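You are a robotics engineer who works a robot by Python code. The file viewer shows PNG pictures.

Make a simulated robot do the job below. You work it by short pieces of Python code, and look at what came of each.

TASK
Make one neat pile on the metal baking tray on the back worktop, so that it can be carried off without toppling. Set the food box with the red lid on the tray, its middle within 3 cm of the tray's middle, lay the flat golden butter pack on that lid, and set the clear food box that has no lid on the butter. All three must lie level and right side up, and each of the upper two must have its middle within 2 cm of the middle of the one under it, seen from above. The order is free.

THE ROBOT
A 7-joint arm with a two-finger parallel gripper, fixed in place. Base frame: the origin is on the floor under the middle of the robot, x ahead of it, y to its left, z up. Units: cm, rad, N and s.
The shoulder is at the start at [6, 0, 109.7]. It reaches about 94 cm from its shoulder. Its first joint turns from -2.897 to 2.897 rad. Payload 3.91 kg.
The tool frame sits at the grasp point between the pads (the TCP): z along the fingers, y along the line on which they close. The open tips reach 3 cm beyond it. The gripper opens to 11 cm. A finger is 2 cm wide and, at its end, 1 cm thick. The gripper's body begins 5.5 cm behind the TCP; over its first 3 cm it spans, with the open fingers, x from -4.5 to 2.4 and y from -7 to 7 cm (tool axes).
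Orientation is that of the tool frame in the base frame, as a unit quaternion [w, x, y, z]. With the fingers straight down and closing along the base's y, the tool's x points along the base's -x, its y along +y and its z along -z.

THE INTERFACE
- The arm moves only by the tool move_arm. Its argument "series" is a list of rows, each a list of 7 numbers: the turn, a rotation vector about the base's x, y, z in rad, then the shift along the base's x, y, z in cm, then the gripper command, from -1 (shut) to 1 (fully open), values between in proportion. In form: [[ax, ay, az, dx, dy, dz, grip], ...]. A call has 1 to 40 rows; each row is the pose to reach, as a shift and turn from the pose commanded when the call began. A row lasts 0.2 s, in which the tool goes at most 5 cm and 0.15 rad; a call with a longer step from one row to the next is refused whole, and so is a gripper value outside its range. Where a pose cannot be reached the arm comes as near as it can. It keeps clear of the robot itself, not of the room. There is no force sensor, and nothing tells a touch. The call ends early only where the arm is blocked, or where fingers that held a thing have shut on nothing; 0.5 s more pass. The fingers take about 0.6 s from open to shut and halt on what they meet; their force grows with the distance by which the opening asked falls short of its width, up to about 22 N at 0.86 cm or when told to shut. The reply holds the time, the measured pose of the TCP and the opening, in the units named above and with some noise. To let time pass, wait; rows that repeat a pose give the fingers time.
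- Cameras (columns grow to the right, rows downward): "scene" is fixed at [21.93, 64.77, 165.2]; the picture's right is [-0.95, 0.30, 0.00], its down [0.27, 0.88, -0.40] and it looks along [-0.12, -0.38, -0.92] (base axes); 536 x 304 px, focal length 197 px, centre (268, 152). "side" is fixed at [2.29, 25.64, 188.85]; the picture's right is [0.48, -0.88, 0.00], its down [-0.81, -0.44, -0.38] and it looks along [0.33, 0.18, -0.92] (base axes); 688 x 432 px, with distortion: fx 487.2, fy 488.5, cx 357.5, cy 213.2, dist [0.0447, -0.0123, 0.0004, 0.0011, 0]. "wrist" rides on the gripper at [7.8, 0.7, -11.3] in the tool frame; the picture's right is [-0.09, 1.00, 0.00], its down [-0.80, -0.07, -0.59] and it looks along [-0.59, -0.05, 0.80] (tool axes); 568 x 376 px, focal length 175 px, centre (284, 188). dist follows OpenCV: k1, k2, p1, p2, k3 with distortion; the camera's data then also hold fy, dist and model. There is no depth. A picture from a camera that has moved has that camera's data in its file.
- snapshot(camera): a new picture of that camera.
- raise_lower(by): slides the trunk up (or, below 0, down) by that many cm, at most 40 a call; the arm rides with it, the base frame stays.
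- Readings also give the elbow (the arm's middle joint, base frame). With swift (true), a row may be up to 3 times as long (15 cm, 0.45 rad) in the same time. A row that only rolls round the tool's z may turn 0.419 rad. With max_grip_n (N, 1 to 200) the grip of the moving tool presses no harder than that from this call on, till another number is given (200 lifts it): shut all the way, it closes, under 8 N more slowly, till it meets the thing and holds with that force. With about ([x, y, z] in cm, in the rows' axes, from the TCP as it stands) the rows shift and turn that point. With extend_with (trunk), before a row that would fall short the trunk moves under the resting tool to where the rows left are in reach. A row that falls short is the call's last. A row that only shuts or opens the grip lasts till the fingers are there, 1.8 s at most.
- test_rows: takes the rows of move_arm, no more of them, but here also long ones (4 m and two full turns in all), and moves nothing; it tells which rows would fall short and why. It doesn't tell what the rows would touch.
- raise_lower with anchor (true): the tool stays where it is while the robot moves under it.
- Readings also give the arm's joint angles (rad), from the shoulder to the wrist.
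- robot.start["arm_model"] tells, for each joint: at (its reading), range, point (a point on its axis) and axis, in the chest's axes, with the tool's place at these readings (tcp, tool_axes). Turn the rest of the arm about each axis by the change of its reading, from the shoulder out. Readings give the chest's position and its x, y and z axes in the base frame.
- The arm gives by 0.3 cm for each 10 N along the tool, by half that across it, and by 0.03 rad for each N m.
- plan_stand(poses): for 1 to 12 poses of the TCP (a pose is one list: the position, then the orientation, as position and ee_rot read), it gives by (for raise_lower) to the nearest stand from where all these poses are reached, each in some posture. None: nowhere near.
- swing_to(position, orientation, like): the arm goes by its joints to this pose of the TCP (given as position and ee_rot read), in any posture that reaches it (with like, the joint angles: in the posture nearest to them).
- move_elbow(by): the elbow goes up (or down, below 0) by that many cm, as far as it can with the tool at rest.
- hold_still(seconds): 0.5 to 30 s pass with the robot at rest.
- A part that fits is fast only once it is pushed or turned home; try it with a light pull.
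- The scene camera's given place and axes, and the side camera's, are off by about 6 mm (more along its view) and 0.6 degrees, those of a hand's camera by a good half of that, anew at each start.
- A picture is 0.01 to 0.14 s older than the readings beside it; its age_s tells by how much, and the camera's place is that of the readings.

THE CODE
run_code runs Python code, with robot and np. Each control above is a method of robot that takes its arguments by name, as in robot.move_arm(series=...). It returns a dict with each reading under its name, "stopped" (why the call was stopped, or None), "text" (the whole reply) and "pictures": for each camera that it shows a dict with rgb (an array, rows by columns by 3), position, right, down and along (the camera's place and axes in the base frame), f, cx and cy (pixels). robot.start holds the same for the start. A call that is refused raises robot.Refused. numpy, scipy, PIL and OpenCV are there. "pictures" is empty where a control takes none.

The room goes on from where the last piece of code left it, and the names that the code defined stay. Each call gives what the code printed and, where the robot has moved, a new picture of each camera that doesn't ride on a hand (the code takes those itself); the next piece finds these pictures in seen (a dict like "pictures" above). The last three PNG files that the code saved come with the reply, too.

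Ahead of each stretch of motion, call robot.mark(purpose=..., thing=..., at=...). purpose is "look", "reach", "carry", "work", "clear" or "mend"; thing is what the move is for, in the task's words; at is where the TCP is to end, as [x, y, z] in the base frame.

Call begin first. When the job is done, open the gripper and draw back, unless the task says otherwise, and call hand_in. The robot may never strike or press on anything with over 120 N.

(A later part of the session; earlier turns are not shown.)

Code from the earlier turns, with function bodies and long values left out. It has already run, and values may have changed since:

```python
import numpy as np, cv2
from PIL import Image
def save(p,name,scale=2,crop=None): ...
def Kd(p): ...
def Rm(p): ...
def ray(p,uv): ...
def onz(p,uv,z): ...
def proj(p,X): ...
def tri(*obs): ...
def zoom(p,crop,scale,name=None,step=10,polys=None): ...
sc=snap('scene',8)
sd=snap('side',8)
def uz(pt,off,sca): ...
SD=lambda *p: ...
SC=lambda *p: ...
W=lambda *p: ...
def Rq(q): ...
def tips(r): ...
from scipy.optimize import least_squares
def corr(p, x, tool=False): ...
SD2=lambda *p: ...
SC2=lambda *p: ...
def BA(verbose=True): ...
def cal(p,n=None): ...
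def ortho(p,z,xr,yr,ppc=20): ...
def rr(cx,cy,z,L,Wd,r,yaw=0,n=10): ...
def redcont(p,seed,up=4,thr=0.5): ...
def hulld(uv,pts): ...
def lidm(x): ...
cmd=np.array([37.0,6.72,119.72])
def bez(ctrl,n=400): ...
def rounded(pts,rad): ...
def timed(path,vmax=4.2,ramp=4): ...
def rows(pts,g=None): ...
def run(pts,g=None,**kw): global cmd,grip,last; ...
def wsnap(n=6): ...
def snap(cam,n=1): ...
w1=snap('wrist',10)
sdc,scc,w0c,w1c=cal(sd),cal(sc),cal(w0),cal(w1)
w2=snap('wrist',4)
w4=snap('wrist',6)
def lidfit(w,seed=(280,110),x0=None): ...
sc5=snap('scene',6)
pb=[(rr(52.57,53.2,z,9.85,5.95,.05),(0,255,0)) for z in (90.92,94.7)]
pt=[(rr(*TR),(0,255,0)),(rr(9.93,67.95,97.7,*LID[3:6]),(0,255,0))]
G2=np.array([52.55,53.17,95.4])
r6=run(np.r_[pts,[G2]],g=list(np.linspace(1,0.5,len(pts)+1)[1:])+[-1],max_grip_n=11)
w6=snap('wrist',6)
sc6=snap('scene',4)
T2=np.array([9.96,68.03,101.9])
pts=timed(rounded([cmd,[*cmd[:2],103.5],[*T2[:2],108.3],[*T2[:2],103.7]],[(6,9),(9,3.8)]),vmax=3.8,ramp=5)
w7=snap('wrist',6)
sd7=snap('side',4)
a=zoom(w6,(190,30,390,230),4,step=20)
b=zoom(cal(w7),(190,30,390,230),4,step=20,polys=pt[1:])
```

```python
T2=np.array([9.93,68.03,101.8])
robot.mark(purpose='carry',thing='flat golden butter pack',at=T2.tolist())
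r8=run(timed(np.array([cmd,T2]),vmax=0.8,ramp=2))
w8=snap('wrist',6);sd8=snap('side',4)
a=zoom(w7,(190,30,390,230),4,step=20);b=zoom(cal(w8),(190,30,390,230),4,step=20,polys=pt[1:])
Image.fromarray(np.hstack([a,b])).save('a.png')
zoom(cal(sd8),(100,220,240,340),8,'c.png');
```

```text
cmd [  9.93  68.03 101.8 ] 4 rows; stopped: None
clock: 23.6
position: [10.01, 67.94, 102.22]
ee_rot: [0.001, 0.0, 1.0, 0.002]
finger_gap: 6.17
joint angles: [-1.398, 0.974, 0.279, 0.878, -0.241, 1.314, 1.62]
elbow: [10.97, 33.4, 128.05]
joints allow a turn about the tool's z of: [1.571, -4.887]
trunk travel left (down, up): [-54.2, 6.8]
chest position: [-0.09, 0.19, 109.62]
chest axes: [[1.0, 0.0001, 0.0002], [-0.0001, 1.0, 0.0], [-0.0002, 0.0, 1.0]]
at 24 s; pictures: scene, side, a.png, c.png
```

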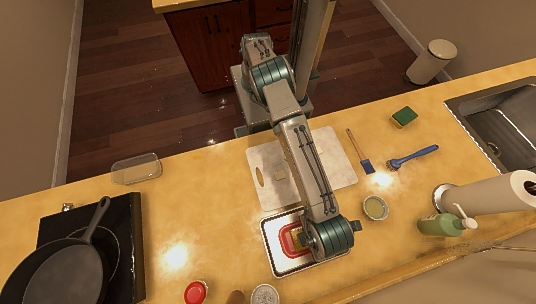

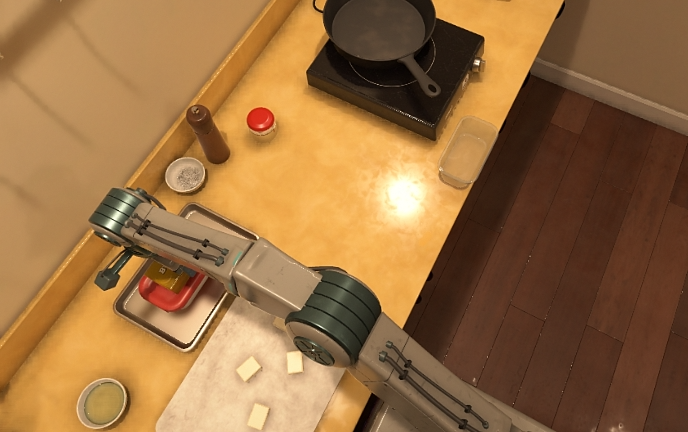

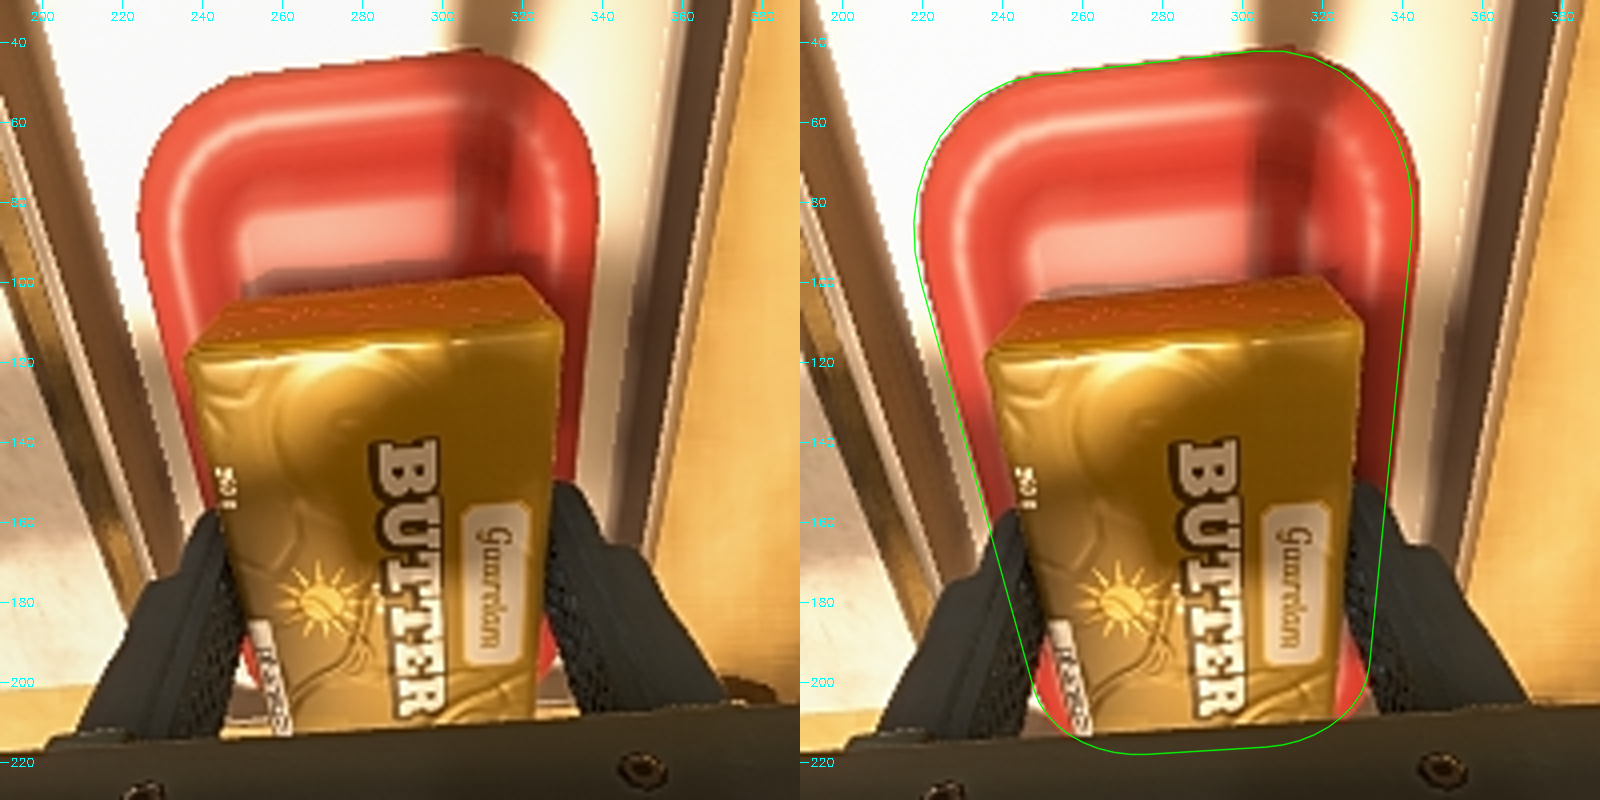

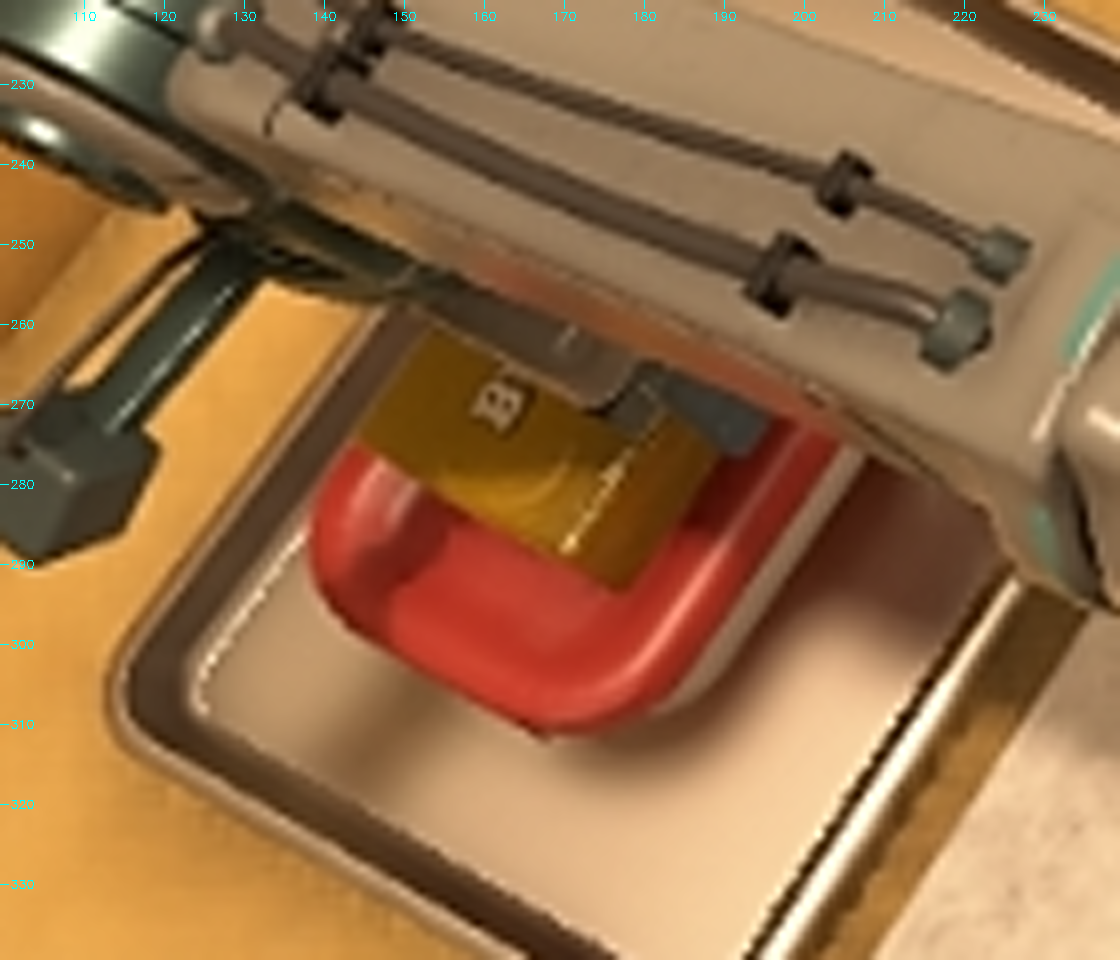

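```python
print('housing',tri((sdc,uz((548,103),(510,190),8)),(scc,uz((245,408),(115,0),10))),tri((sdc,uz((472,293),(510,190),8)),(scc,uz((425,385),(115,0),10))))
print('handle hole',tri((sdc,uz((1080,221),(0,0),2.5)),(scc,uz((312,608),(0,0),3))))
cl_sd=np.array([uz(q,(315,100),6) for q in [(925,91),(890,100),(865,135),(820,225),(780,305),(748,370),(741,400),(755,425),(820,463),(880,493),(920,503),(955,492),(978,460),(1020,375),(1060,295),(1095,222),(1098,190),(1075,155),(1020,127),(970,104)]])
cl_sc=np.array([uz(q,(100,140),8) for q in [(86,240),(97,198),(135,172),(220,148),(320,120),(400,100),(435,102),(460,130),(466,180),(88,300),(95,335),(125,355)]])
o=least_squares(lambda x:np.concatenate([hulld(proj(p,rr(*x)),c) for p,c in [(sdc,cl_sd),(scc,cl_sc)]]),[60.4,29,97,16,9,2.5,0],loss='soft_l1',f_scale=.4);CB=o.x;print('clear',CB,np.degrees(CB[6]),np.std(o.fun))
assert np.linalg.norm(CB[:3]-[60.35,28.95,97])<0.7
robot.mark(purpose='clear',thing='flat golden butter pack',at=[T2[0],T2[1],106.8])
up=timed(np.array([cmd,[*T2[:2],106.8]]),vmax=2.6,ramp=1.5)
r=run(np.r_[[cmd+[0,0,0.25]],[cmd+[0,0,0.25]],up],g=[0.6,0.6]+list(np.linspace(0.6,1,len(up)+1)[1:]))
G3=np.array([CB[0],CB[1],96.2])
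robot.mark(purpose='reach',thing='clear food box that has no lid',at=G3.tolist())
pts=timed(bez([cmd,[16,61,110],[40,33,108],[G3[0]-1,G3[1],109],[*G3[:2],107],[*G3[:2],102.5]]),vmax=4.6,ramp=4)
print(robot.test_rows(series=rows(pts))['text'])
r9=run(pts)
w9=snap('wrist',6);sd9=snap('side',6);sc9=snap('scene',6)
zoom(cal(w9),(170,20,450,250),4,'a.png',step=20,polys=[(rr(*CB),(0,255,0))]+tips(r9))
pt2=pt+[(rr(9.97,67.97,z,9.9,6.15,.05),(0,255,0)) for z in (101.4,)]
zoom(cal(sc9),(240,170,370,295),7,'b.png',polys=pt2)
zoom(cal(sd9),(80,180,290,370),5,'c.png',polys=pt2);
```

```text
housing (array([ 39.14,  11.69, 129.41]), [0.08, 0.08]) (array([ 35.07,  11.74, 129.31]), [0.2, 0.2])
handle hole (array([ 65.87,  41.19, 103.59]), [0.03, 0.03])
clear [60.29 28.93 97.13 16.14  8.7   2.33  0.01] 0.7540707761373866 0.2680940994438832
cmd [  9.93  68.03 106.8 ] 6 rows; stopped: None
clock: 25.9
position: [9.88, 68.07, 106.74]
ee_rot: [0.001, 0.0, 1.0, 0.001]
finger_gap: 11.0
joint angles: [-1.41, 0.956, 0.279, 0.78, -0.232, 1.428, 1.607]
elbow: [10.42, 33.14, 128.54]
joints allow a turn about the tool's z of: [1.571, -4.887]
trunk travel left (down, up): [-54.2, 6.8]
chest position: [-0.06, 0.23, 109.6]
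chest axes: [[1.0, 0.0, 0.0], [0.0, 1.0, -0.0004], [0.0, 0.0004, 1.0]]
every row is in reach
cmd [ 60.29  28.93 102.5 ] 18 rows; stopped: None
clock: 30.0
position: [60.37, 29.03, 102.57]
ee_rot: [0.001, 0.0, 1.0, 0.001]
finger_gap: 11.0
joint angles: [-0.374, 0.749, 0.194, 1.286, -0.148, 1.119, 0.581]
elbow: [32.35, 10.97, 135.35]
joints allow a turn about the tool's z of: [2.967, -4.014]
trunk travel left (down, up): [-54.2, 6.8]
chest position: [-0.06, 0.21, 109.62]
chest axes: [[1.0, 0.0, 0.0], [0.0, 1.0, -0.0002], [0.0, 0.0002, 1.0]]
at 30 s; pictures: scene, side, a.png, b.png, c.png
```

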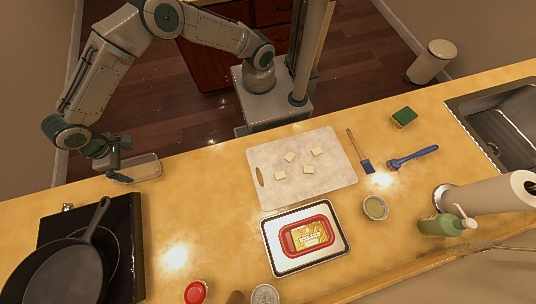

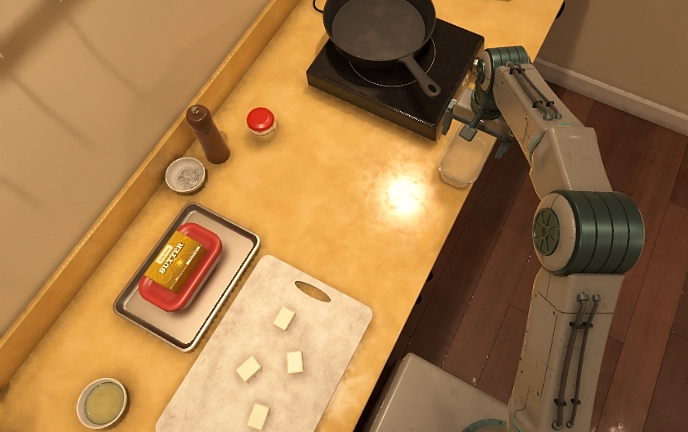

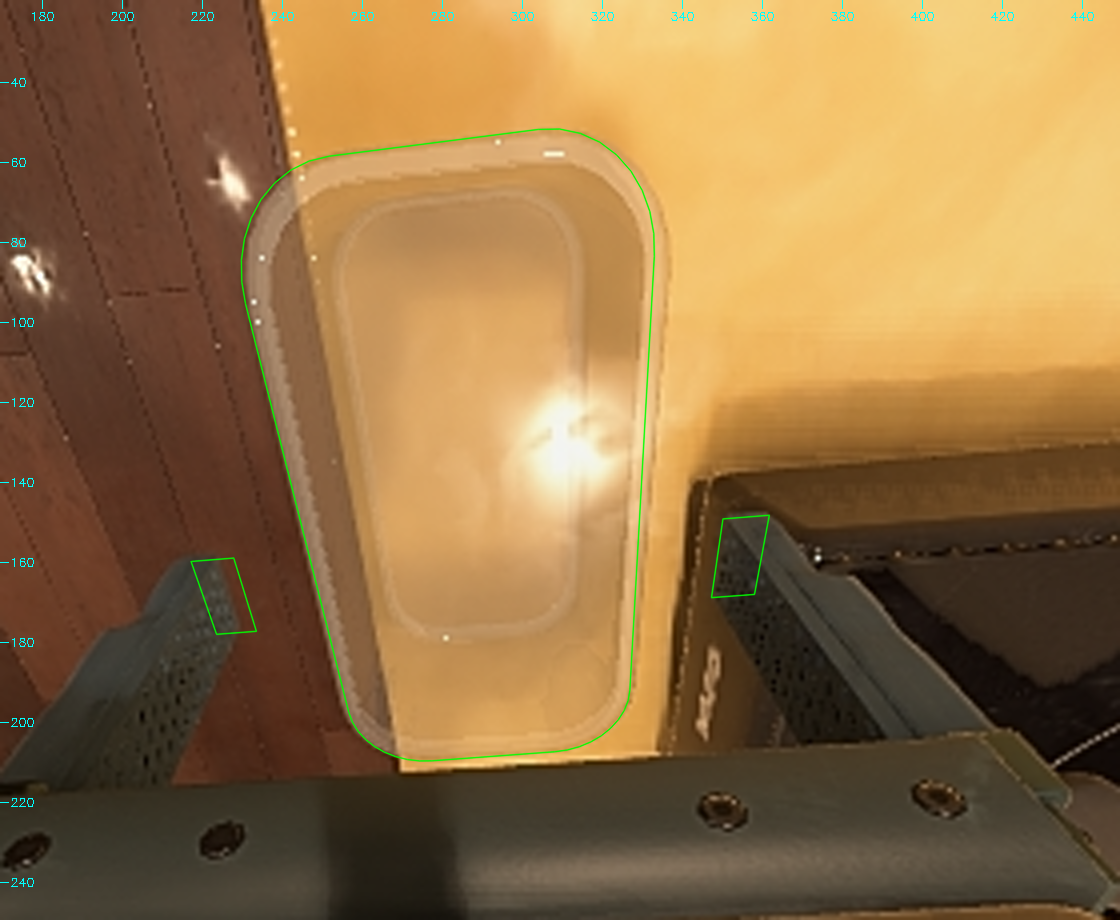

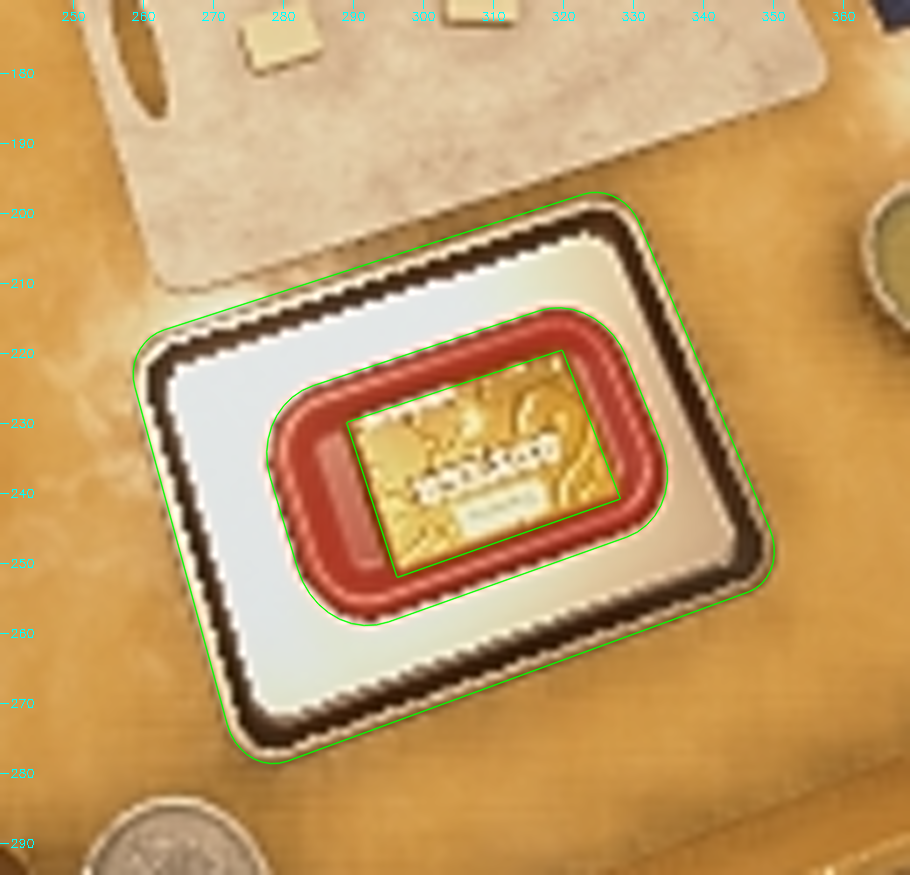

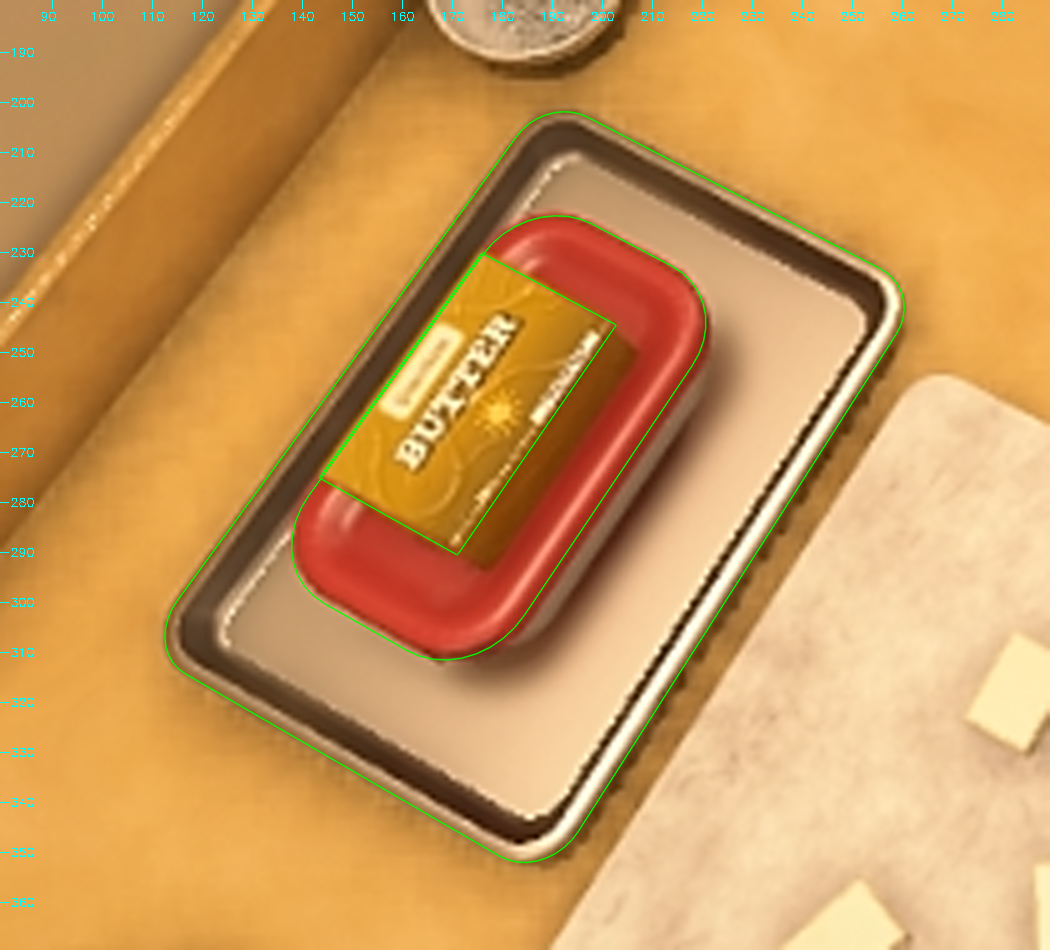

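```python
G3=np.array([60.27,29.1,96.3])
robot.mark(purpose='reach',thing='clear food box that has no lid',at=G3.tolist())
pts=timed(bez([cmd,[*G3[:2],101.5],[*G3[:2],99],G3]),vmax=2.0,ramp=2)
r10=run(np.r_[pts,[G3]],g=[1]*len(pts)+[-1],max_grip_n=12)
w10=snap('wrist',6);sd10=snap('side',4)
zoom(cal(w10),(150,20,430,250),4,'a.png',step=20,polys=[(rr(60.3,29.15,97.1,16.2,8.85,2.5),(0,255,0))]);
```

```text
cmd [60.27 29.1  96.3 ] 6 rows; stopped: None
clock: 32.6
position: [60.31, 29.06, 96.34]
ee_rot: [0.001, 0.0, 1.0, 0.0]
finger_gap: 8.99
joint angles: [-0.384, 0.824, 0.18, 1.339, -0.159, 0.993, 0.595]
elbow: [33.81, 12.16, 132.88]
joints allow a turn about the tool's z of: [2.967, -4.014]
trunk travel left (down, up): [-54.2, 6.8]
chest position: [-0.06, 0.21, 109.62]
chest axes: [[1.0, 0.0, 0.0], [0.0, 1.0, -0.0001], [0.0, 0.0001, 1.0]]
at 33 s; pictures: scene, side, a.png
```

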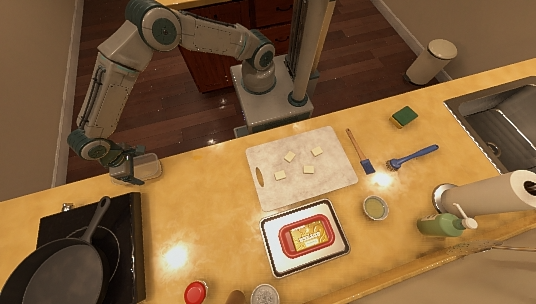

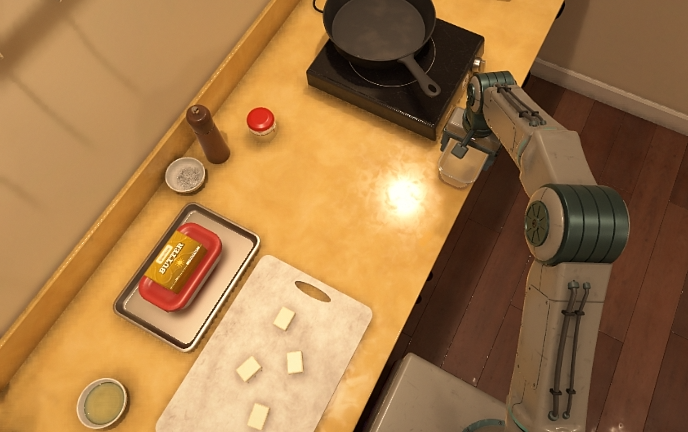

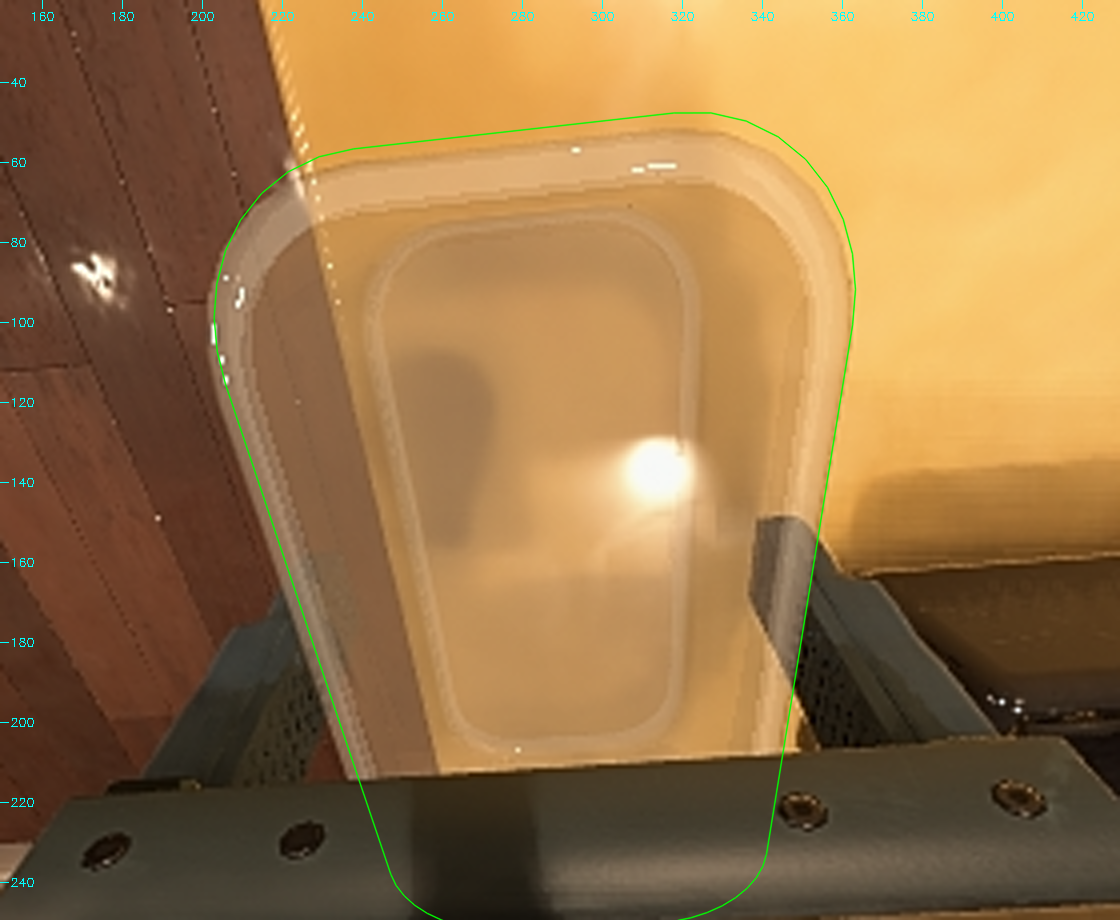

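```python
T3=np.array([9.93,68.03,106.65])
path=bez([cmd,[*cmd[:2],104],[cmd[0]-2,cmd[1],110],[40,30,112],[12,62,114],[T3[0],T3[1],114.5],[*T3[:2],112.5],[*T3[:2],108.3]])
pts=timed(path,vmax=4.2,ramp=5)
# clearance of the box to hob (top 98.5), pan handle (104.5) and the pile (101.6)
def gap(lo,hi): 
    a=path+[-8.2,-4.6,-5.4];b=path+[8.2,4.6,1]
    return np.linalg.norm(np.maximum(0,np.maximum(np.array(lo)-b,a-np.array(hi))),axis=1).min()
gs=gap([61.8,36.6,91],[100,70,98.5]),gap([63.5,39,100],[80,55,105]),gap([5,64.9,97],[15,71.1,101.5]);print(gs)
assert gs[0]>2.5 and gs[1]>3 and gs[2]>1.3
t=robot.test_rows(series=rows(pts))['text'];print(t);assert 'every row' in t
robot.mark(purpose='carry',thing='clear food box that has no lid',at=T3.tolist())
r11=run(pts)
w11=snap('wrist',6);sd11=snap('side',4);sc11=snap('scene',4)
a=zoom(w10,(180,30,390,230),4,step=20);b=zoom(cal(w11),(180,30,390,230),4,step=20,polys=pt2[1:])
Image.fromarray(np.hstack([a,b])).save('a.png')
zoom(cal(sd11),(90,200,240,340),7,'c.png');
```

```text
(np.float64(2.130289948702194), np.float64(3.5771109962527614), np.float64(1.3999999999999915))
Traceback (most recent call last):
  File "code20", line 10, in <module>
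    assert gs[0]>2.5 and gs[1]>3 and gs[2]>1.3
           ^^^^^^^^^^^^^^^^^^^^^^^^^^^^^^^^^^^
AssertionError
at 33 s; pictures: none, as the robot has not moved
```

```python
path=bez([cmd,[*cmd[:2],106],[cmd[0]-1,cmd[1],112],[42,29.5,112],[12,60,114],[T3[0],T3[1],114.5],[*T3[:2],112.5],[*T3[:2],108.3]])
pts=timed(path,vmax=4.2,ramp=5)
gs=gap([61.8,36.6,91],[100,70,98.5]),gap([63.5,39,100],[80,55,105]),gap([5,64.9,97],[15,71.1,101.5]);print(gs)
assert gs[0]>2.5 and gs[1]>3 and gs[2]>1.3
t=robot.test_rows(series=rows(pts))['text'];print(t);assert 'every row' in t
robot.mark(purpose='carry',thing='clear food box that has no lid',at=T3.tolist())
r11=run(pts)
w11=snap('wrist',6);sd11=snap('side',4);sc11=snap('scene',4)
a=zoom(w10,(180,30,390,230),4,step=20);b=zoom(cal(w11),(180,30,390,230),4,step=20,polys=pt2[1:])
Image.fromarray(np.hstack([a,b])).save('a.png')
zoom(cal(sd11),(90,200,240,340),7,'c.png');
```

```text
(np.float64(2.5863327175292907), np.float64(3.485567374843481), np.float64(1.3999999999999915))
every row is in reach
cmd [  9.93  68.03 108.3 ] 23 rows; stopped: None
clock: 37.5
position: [9.83, 68.16, 108.25]
ee_rot: [0.001, 0.0, 1.0, 0.0]
finger_gap: 8.99
joint angles: [-1.401, 0.965, 0.319, 0.73, -0.264, 1.477, 1.614]
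elbow: [10.4, 33.08, 128.74]
joints allow a turn about the tool's z of: [1.571, -4.887]
trunk travel left (down, up): [-54.2, 6.8]
chest position: [-0.06, 0.02, 109.73]
chest axes: [[1.0, 0.0, 0.0], [0.0, 1.0, -0.0004], [0.0, 0.0004, 1.0]]
at 38 s; pictures: scene, side, a.png, c.png
```

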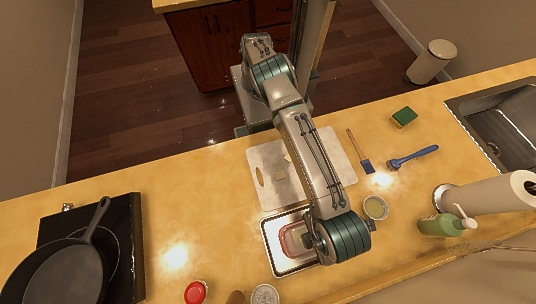

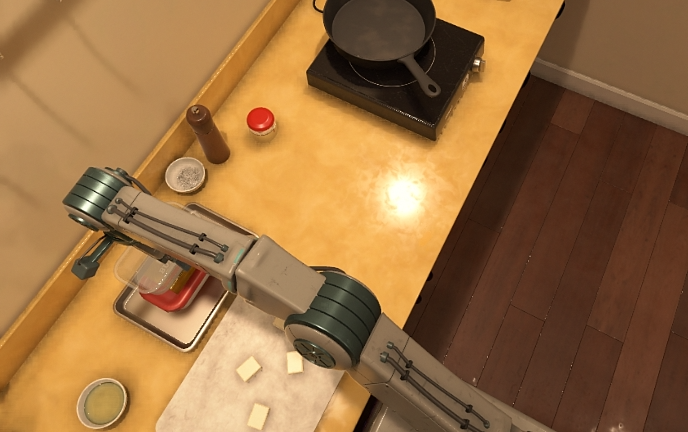

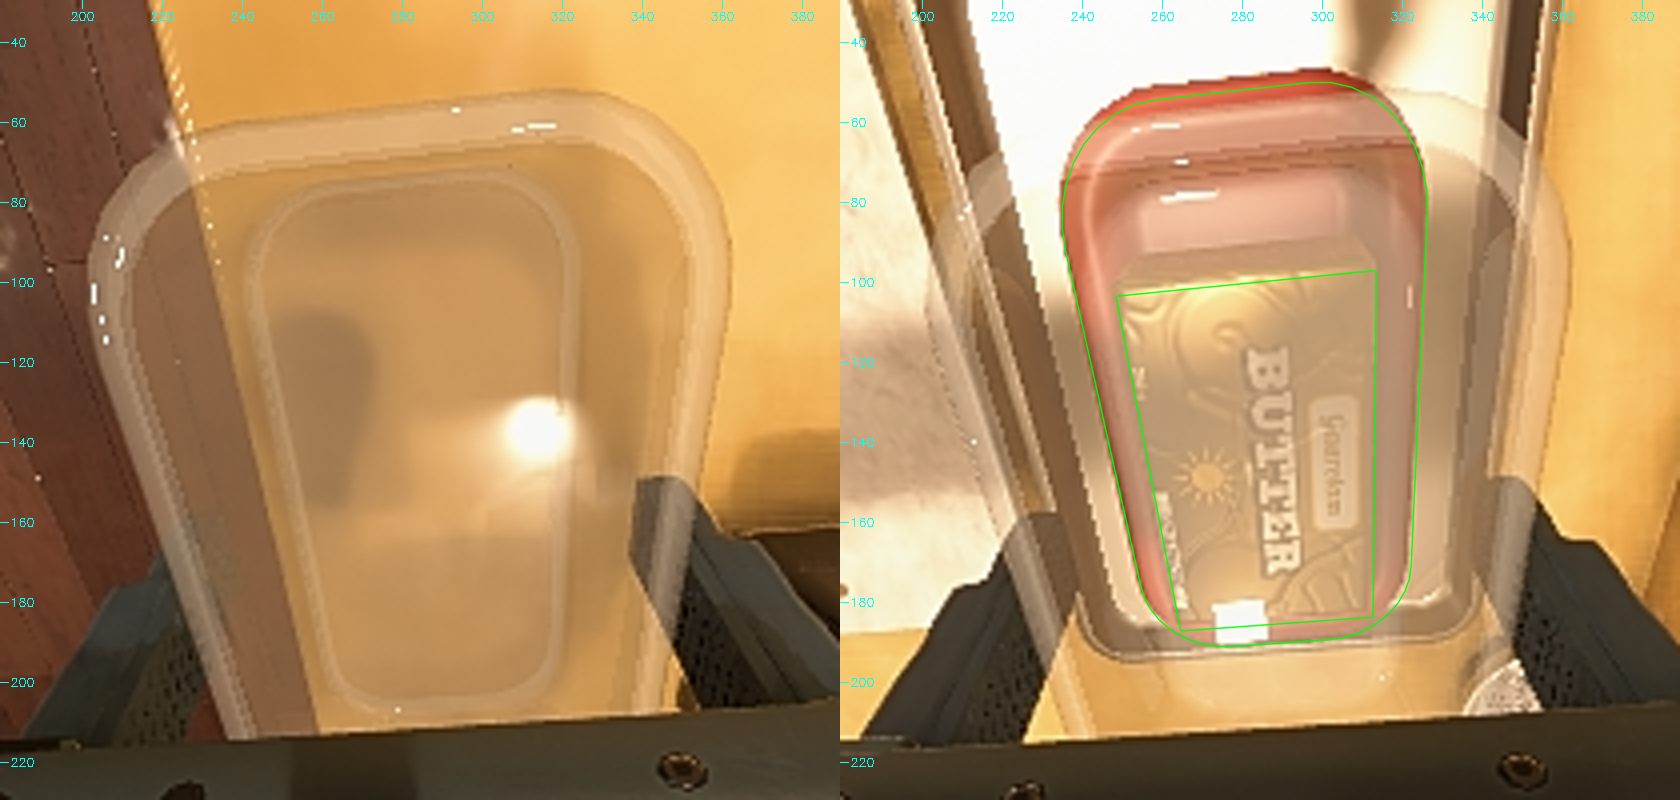

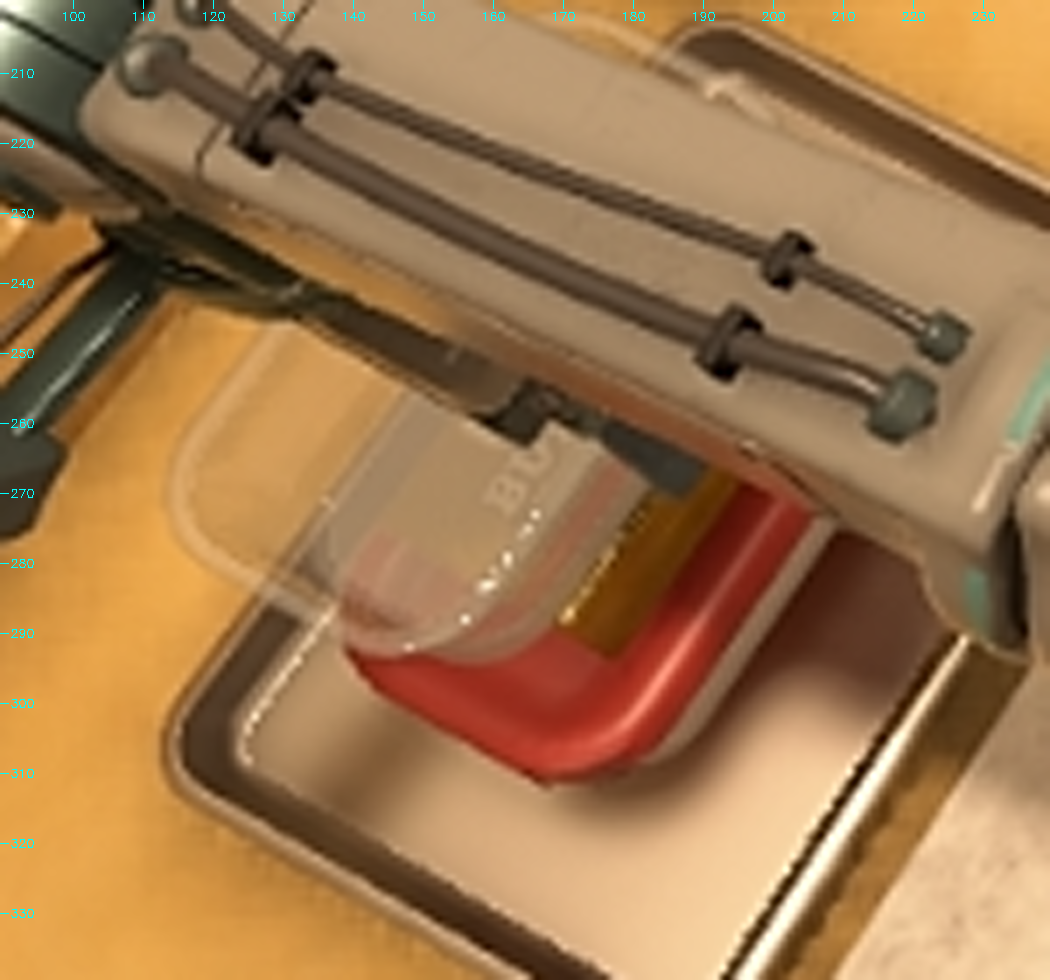

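```python
T3=np.array([9.85,67.93,106.6])
robot.mark(purpose='carry',thing='clear food box that has no lid',at=T3.tolist())
r12=run(timed(np.array([cmd,T3]),vmax=0.7,ramp=2))
w12=snap('wrist',6);sd12=snap('side',4)
a=zoom(w11,(180,30,390,230),4,step=20);b=zoom(cal(w12),(180,30,390,230),4,step=20)
Image.fromarray(np.hstack([a,b])).save('a.png')
zoom(cal(sd12),(90,200,240,340),7,'c.png');
```

```text
cmd [  9.85  67.93 106.6 ] 5 rows; stopped: None
clock: 38.7
position: [9.94, 67.92, 107.12]
ee_rot: [0.001, 0.0, 1.0, 0.002]
finger_gap: 8.99
joint angles: [-1.395, 0.953, 0.318, 0.787, -0.262, 1.429, 1.621]
elbow: [10.44, 32.56, 129.14]
joints allow a turn about the tool's z of: [1.571, -4.887]
trunk travel left (down, up): [-54.2, 6.8]
chest position: [-0.06, -0.01, 109.74]
chest axes: [[1.0, -0.0001, 0.0], [0.0001, 1.0, -0.0001], [0.0, 0.0001, 1.0]]
at 39 s; pictures: scene, side, a.png, c.png
```

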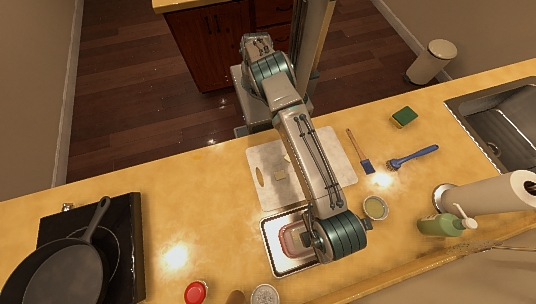

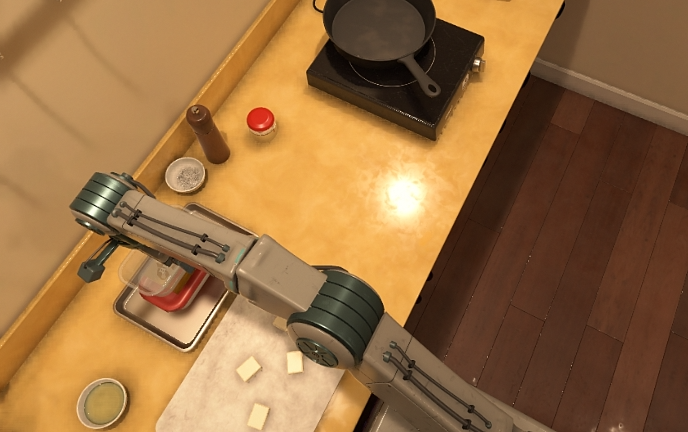

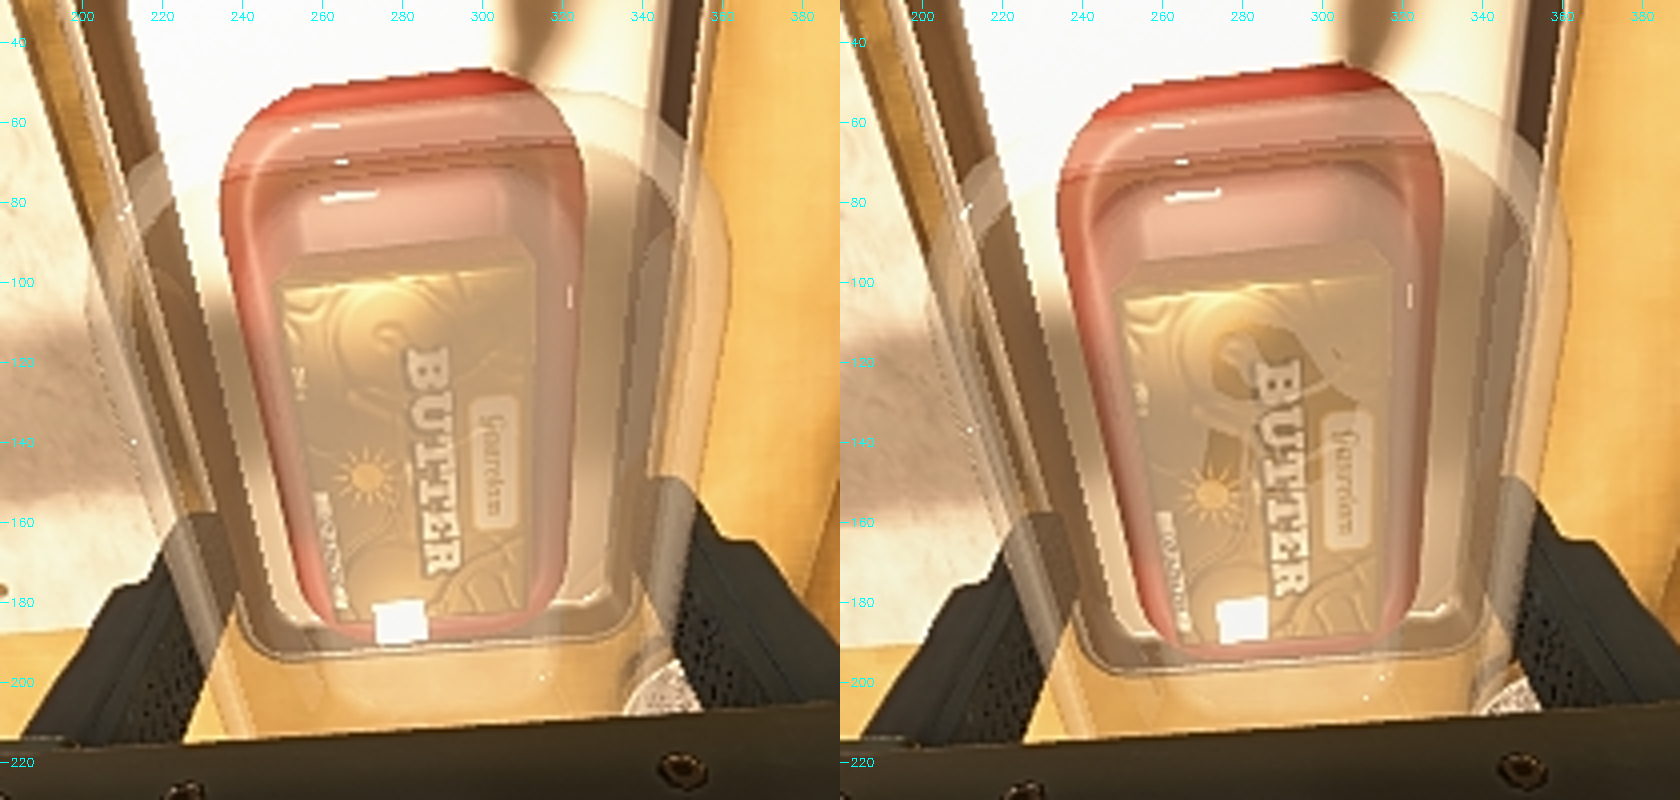

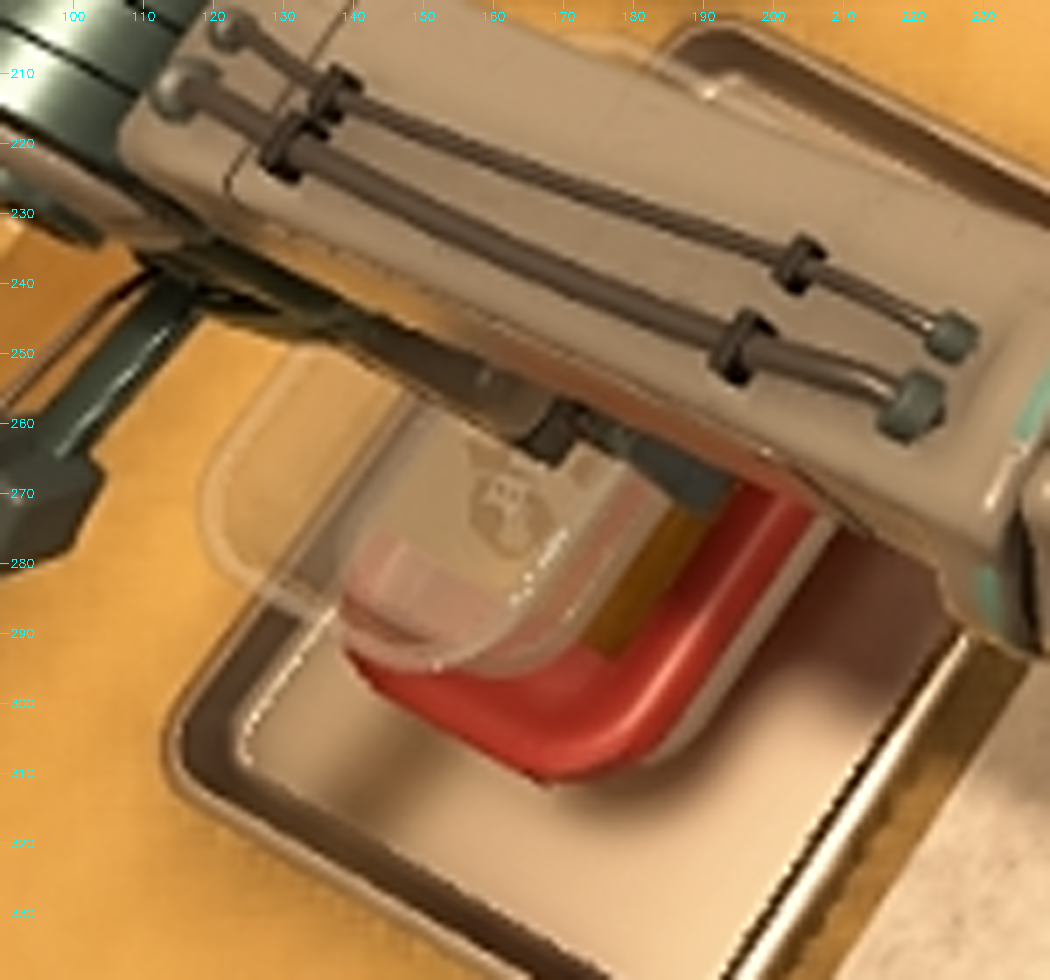

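```python
E=np.array([26,44,118.])
p0=cmd+[0,0,0.4]
pts=timed(rounded([p0,[*p0[:2],114.5],E],[(2.3,4)]),vmax=3.6,ramp=5)
allp=np.r_[[p0],[p0],pts]
t=robot.test_rows(series=rows(allp,1))['text'];print(t);assert 'every row' in t
print(pts[:8])
robot.mark(purpose='clear',thing='clear food box that has no lid',at=E.tolist())
r13=run(allp,g=[-1]+[1]*(len(allp)-1))
sd13=snap('side',8);sc13=snap('scene',8)
pt3=pt2+[(rr(9.93,67.95,107.7,16.15,8.9,2.5),(0,0,255))]
a=zoom(cal(sc13),(245,180,360,290),7);b=zoom(cal(sc13),(245,180,360,290),7,polys=pt3);Image.fromarray(np.hstack([a,b])).save('a.png')
a=zoom(cal(sd13),(100,190,270,360),5);b=zoom(cal(sd13),(100,190,270,360),5,polys=pt3);Image.fromarray(np.hstack([a,b])).save('b.png')
d1=np.clip(np.abs(sd13['rgb']-sd['rgb'])*3,0,255).astype(np.uint8);d2=np.clip(np.abs(sc13['rgb']-sc['rgb'])*3,0,255).astype(np.uint8)
Image.fromarray(np.hstack([d1,cv2.resize(d2,(762,432))])).save('c.png')
```

```text
every row is in reach
[[  9.85  67.93 107.29]
 [  9.85  67.93 108.47]
 [  9.85  67.93 110.56]
 [ 10.02  67.68 113.33]
 [ 11.56  65.4  114.84]
 [ 13.38  62.7  115.26]
 [ 15.2   60.   115.66]
 [ 17.02  57.31 116.05]]
cmd [ 26.  44. 118.] 17 rows; stopped: None
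clock: 42.6
position: [26.07, 44.03, 118.0]
ee_rot: [0.001, 0.0, 1.0, 0.002]
finger_gap: 11.01
joint angles: [-0.862, 0.284, 0.354, 1.602, -0.103, 1.271, 1.234]
elbow: [14.49, 11.71, 145.11]
joints allow a turn about the tool's z of: [1.92, -5.061]
trunk travel left (down, up): [-54.2, 6.8]
chest position: [-0.07, -0.03, 109.53]
chest axes: [[1.0, 0.0, 0.0], [0.0, 1.0, -0.0002], [0.0, 0.0002, 1.0]]
at 43 s; pictures: scene, side, a.png, b.png, c.png
```

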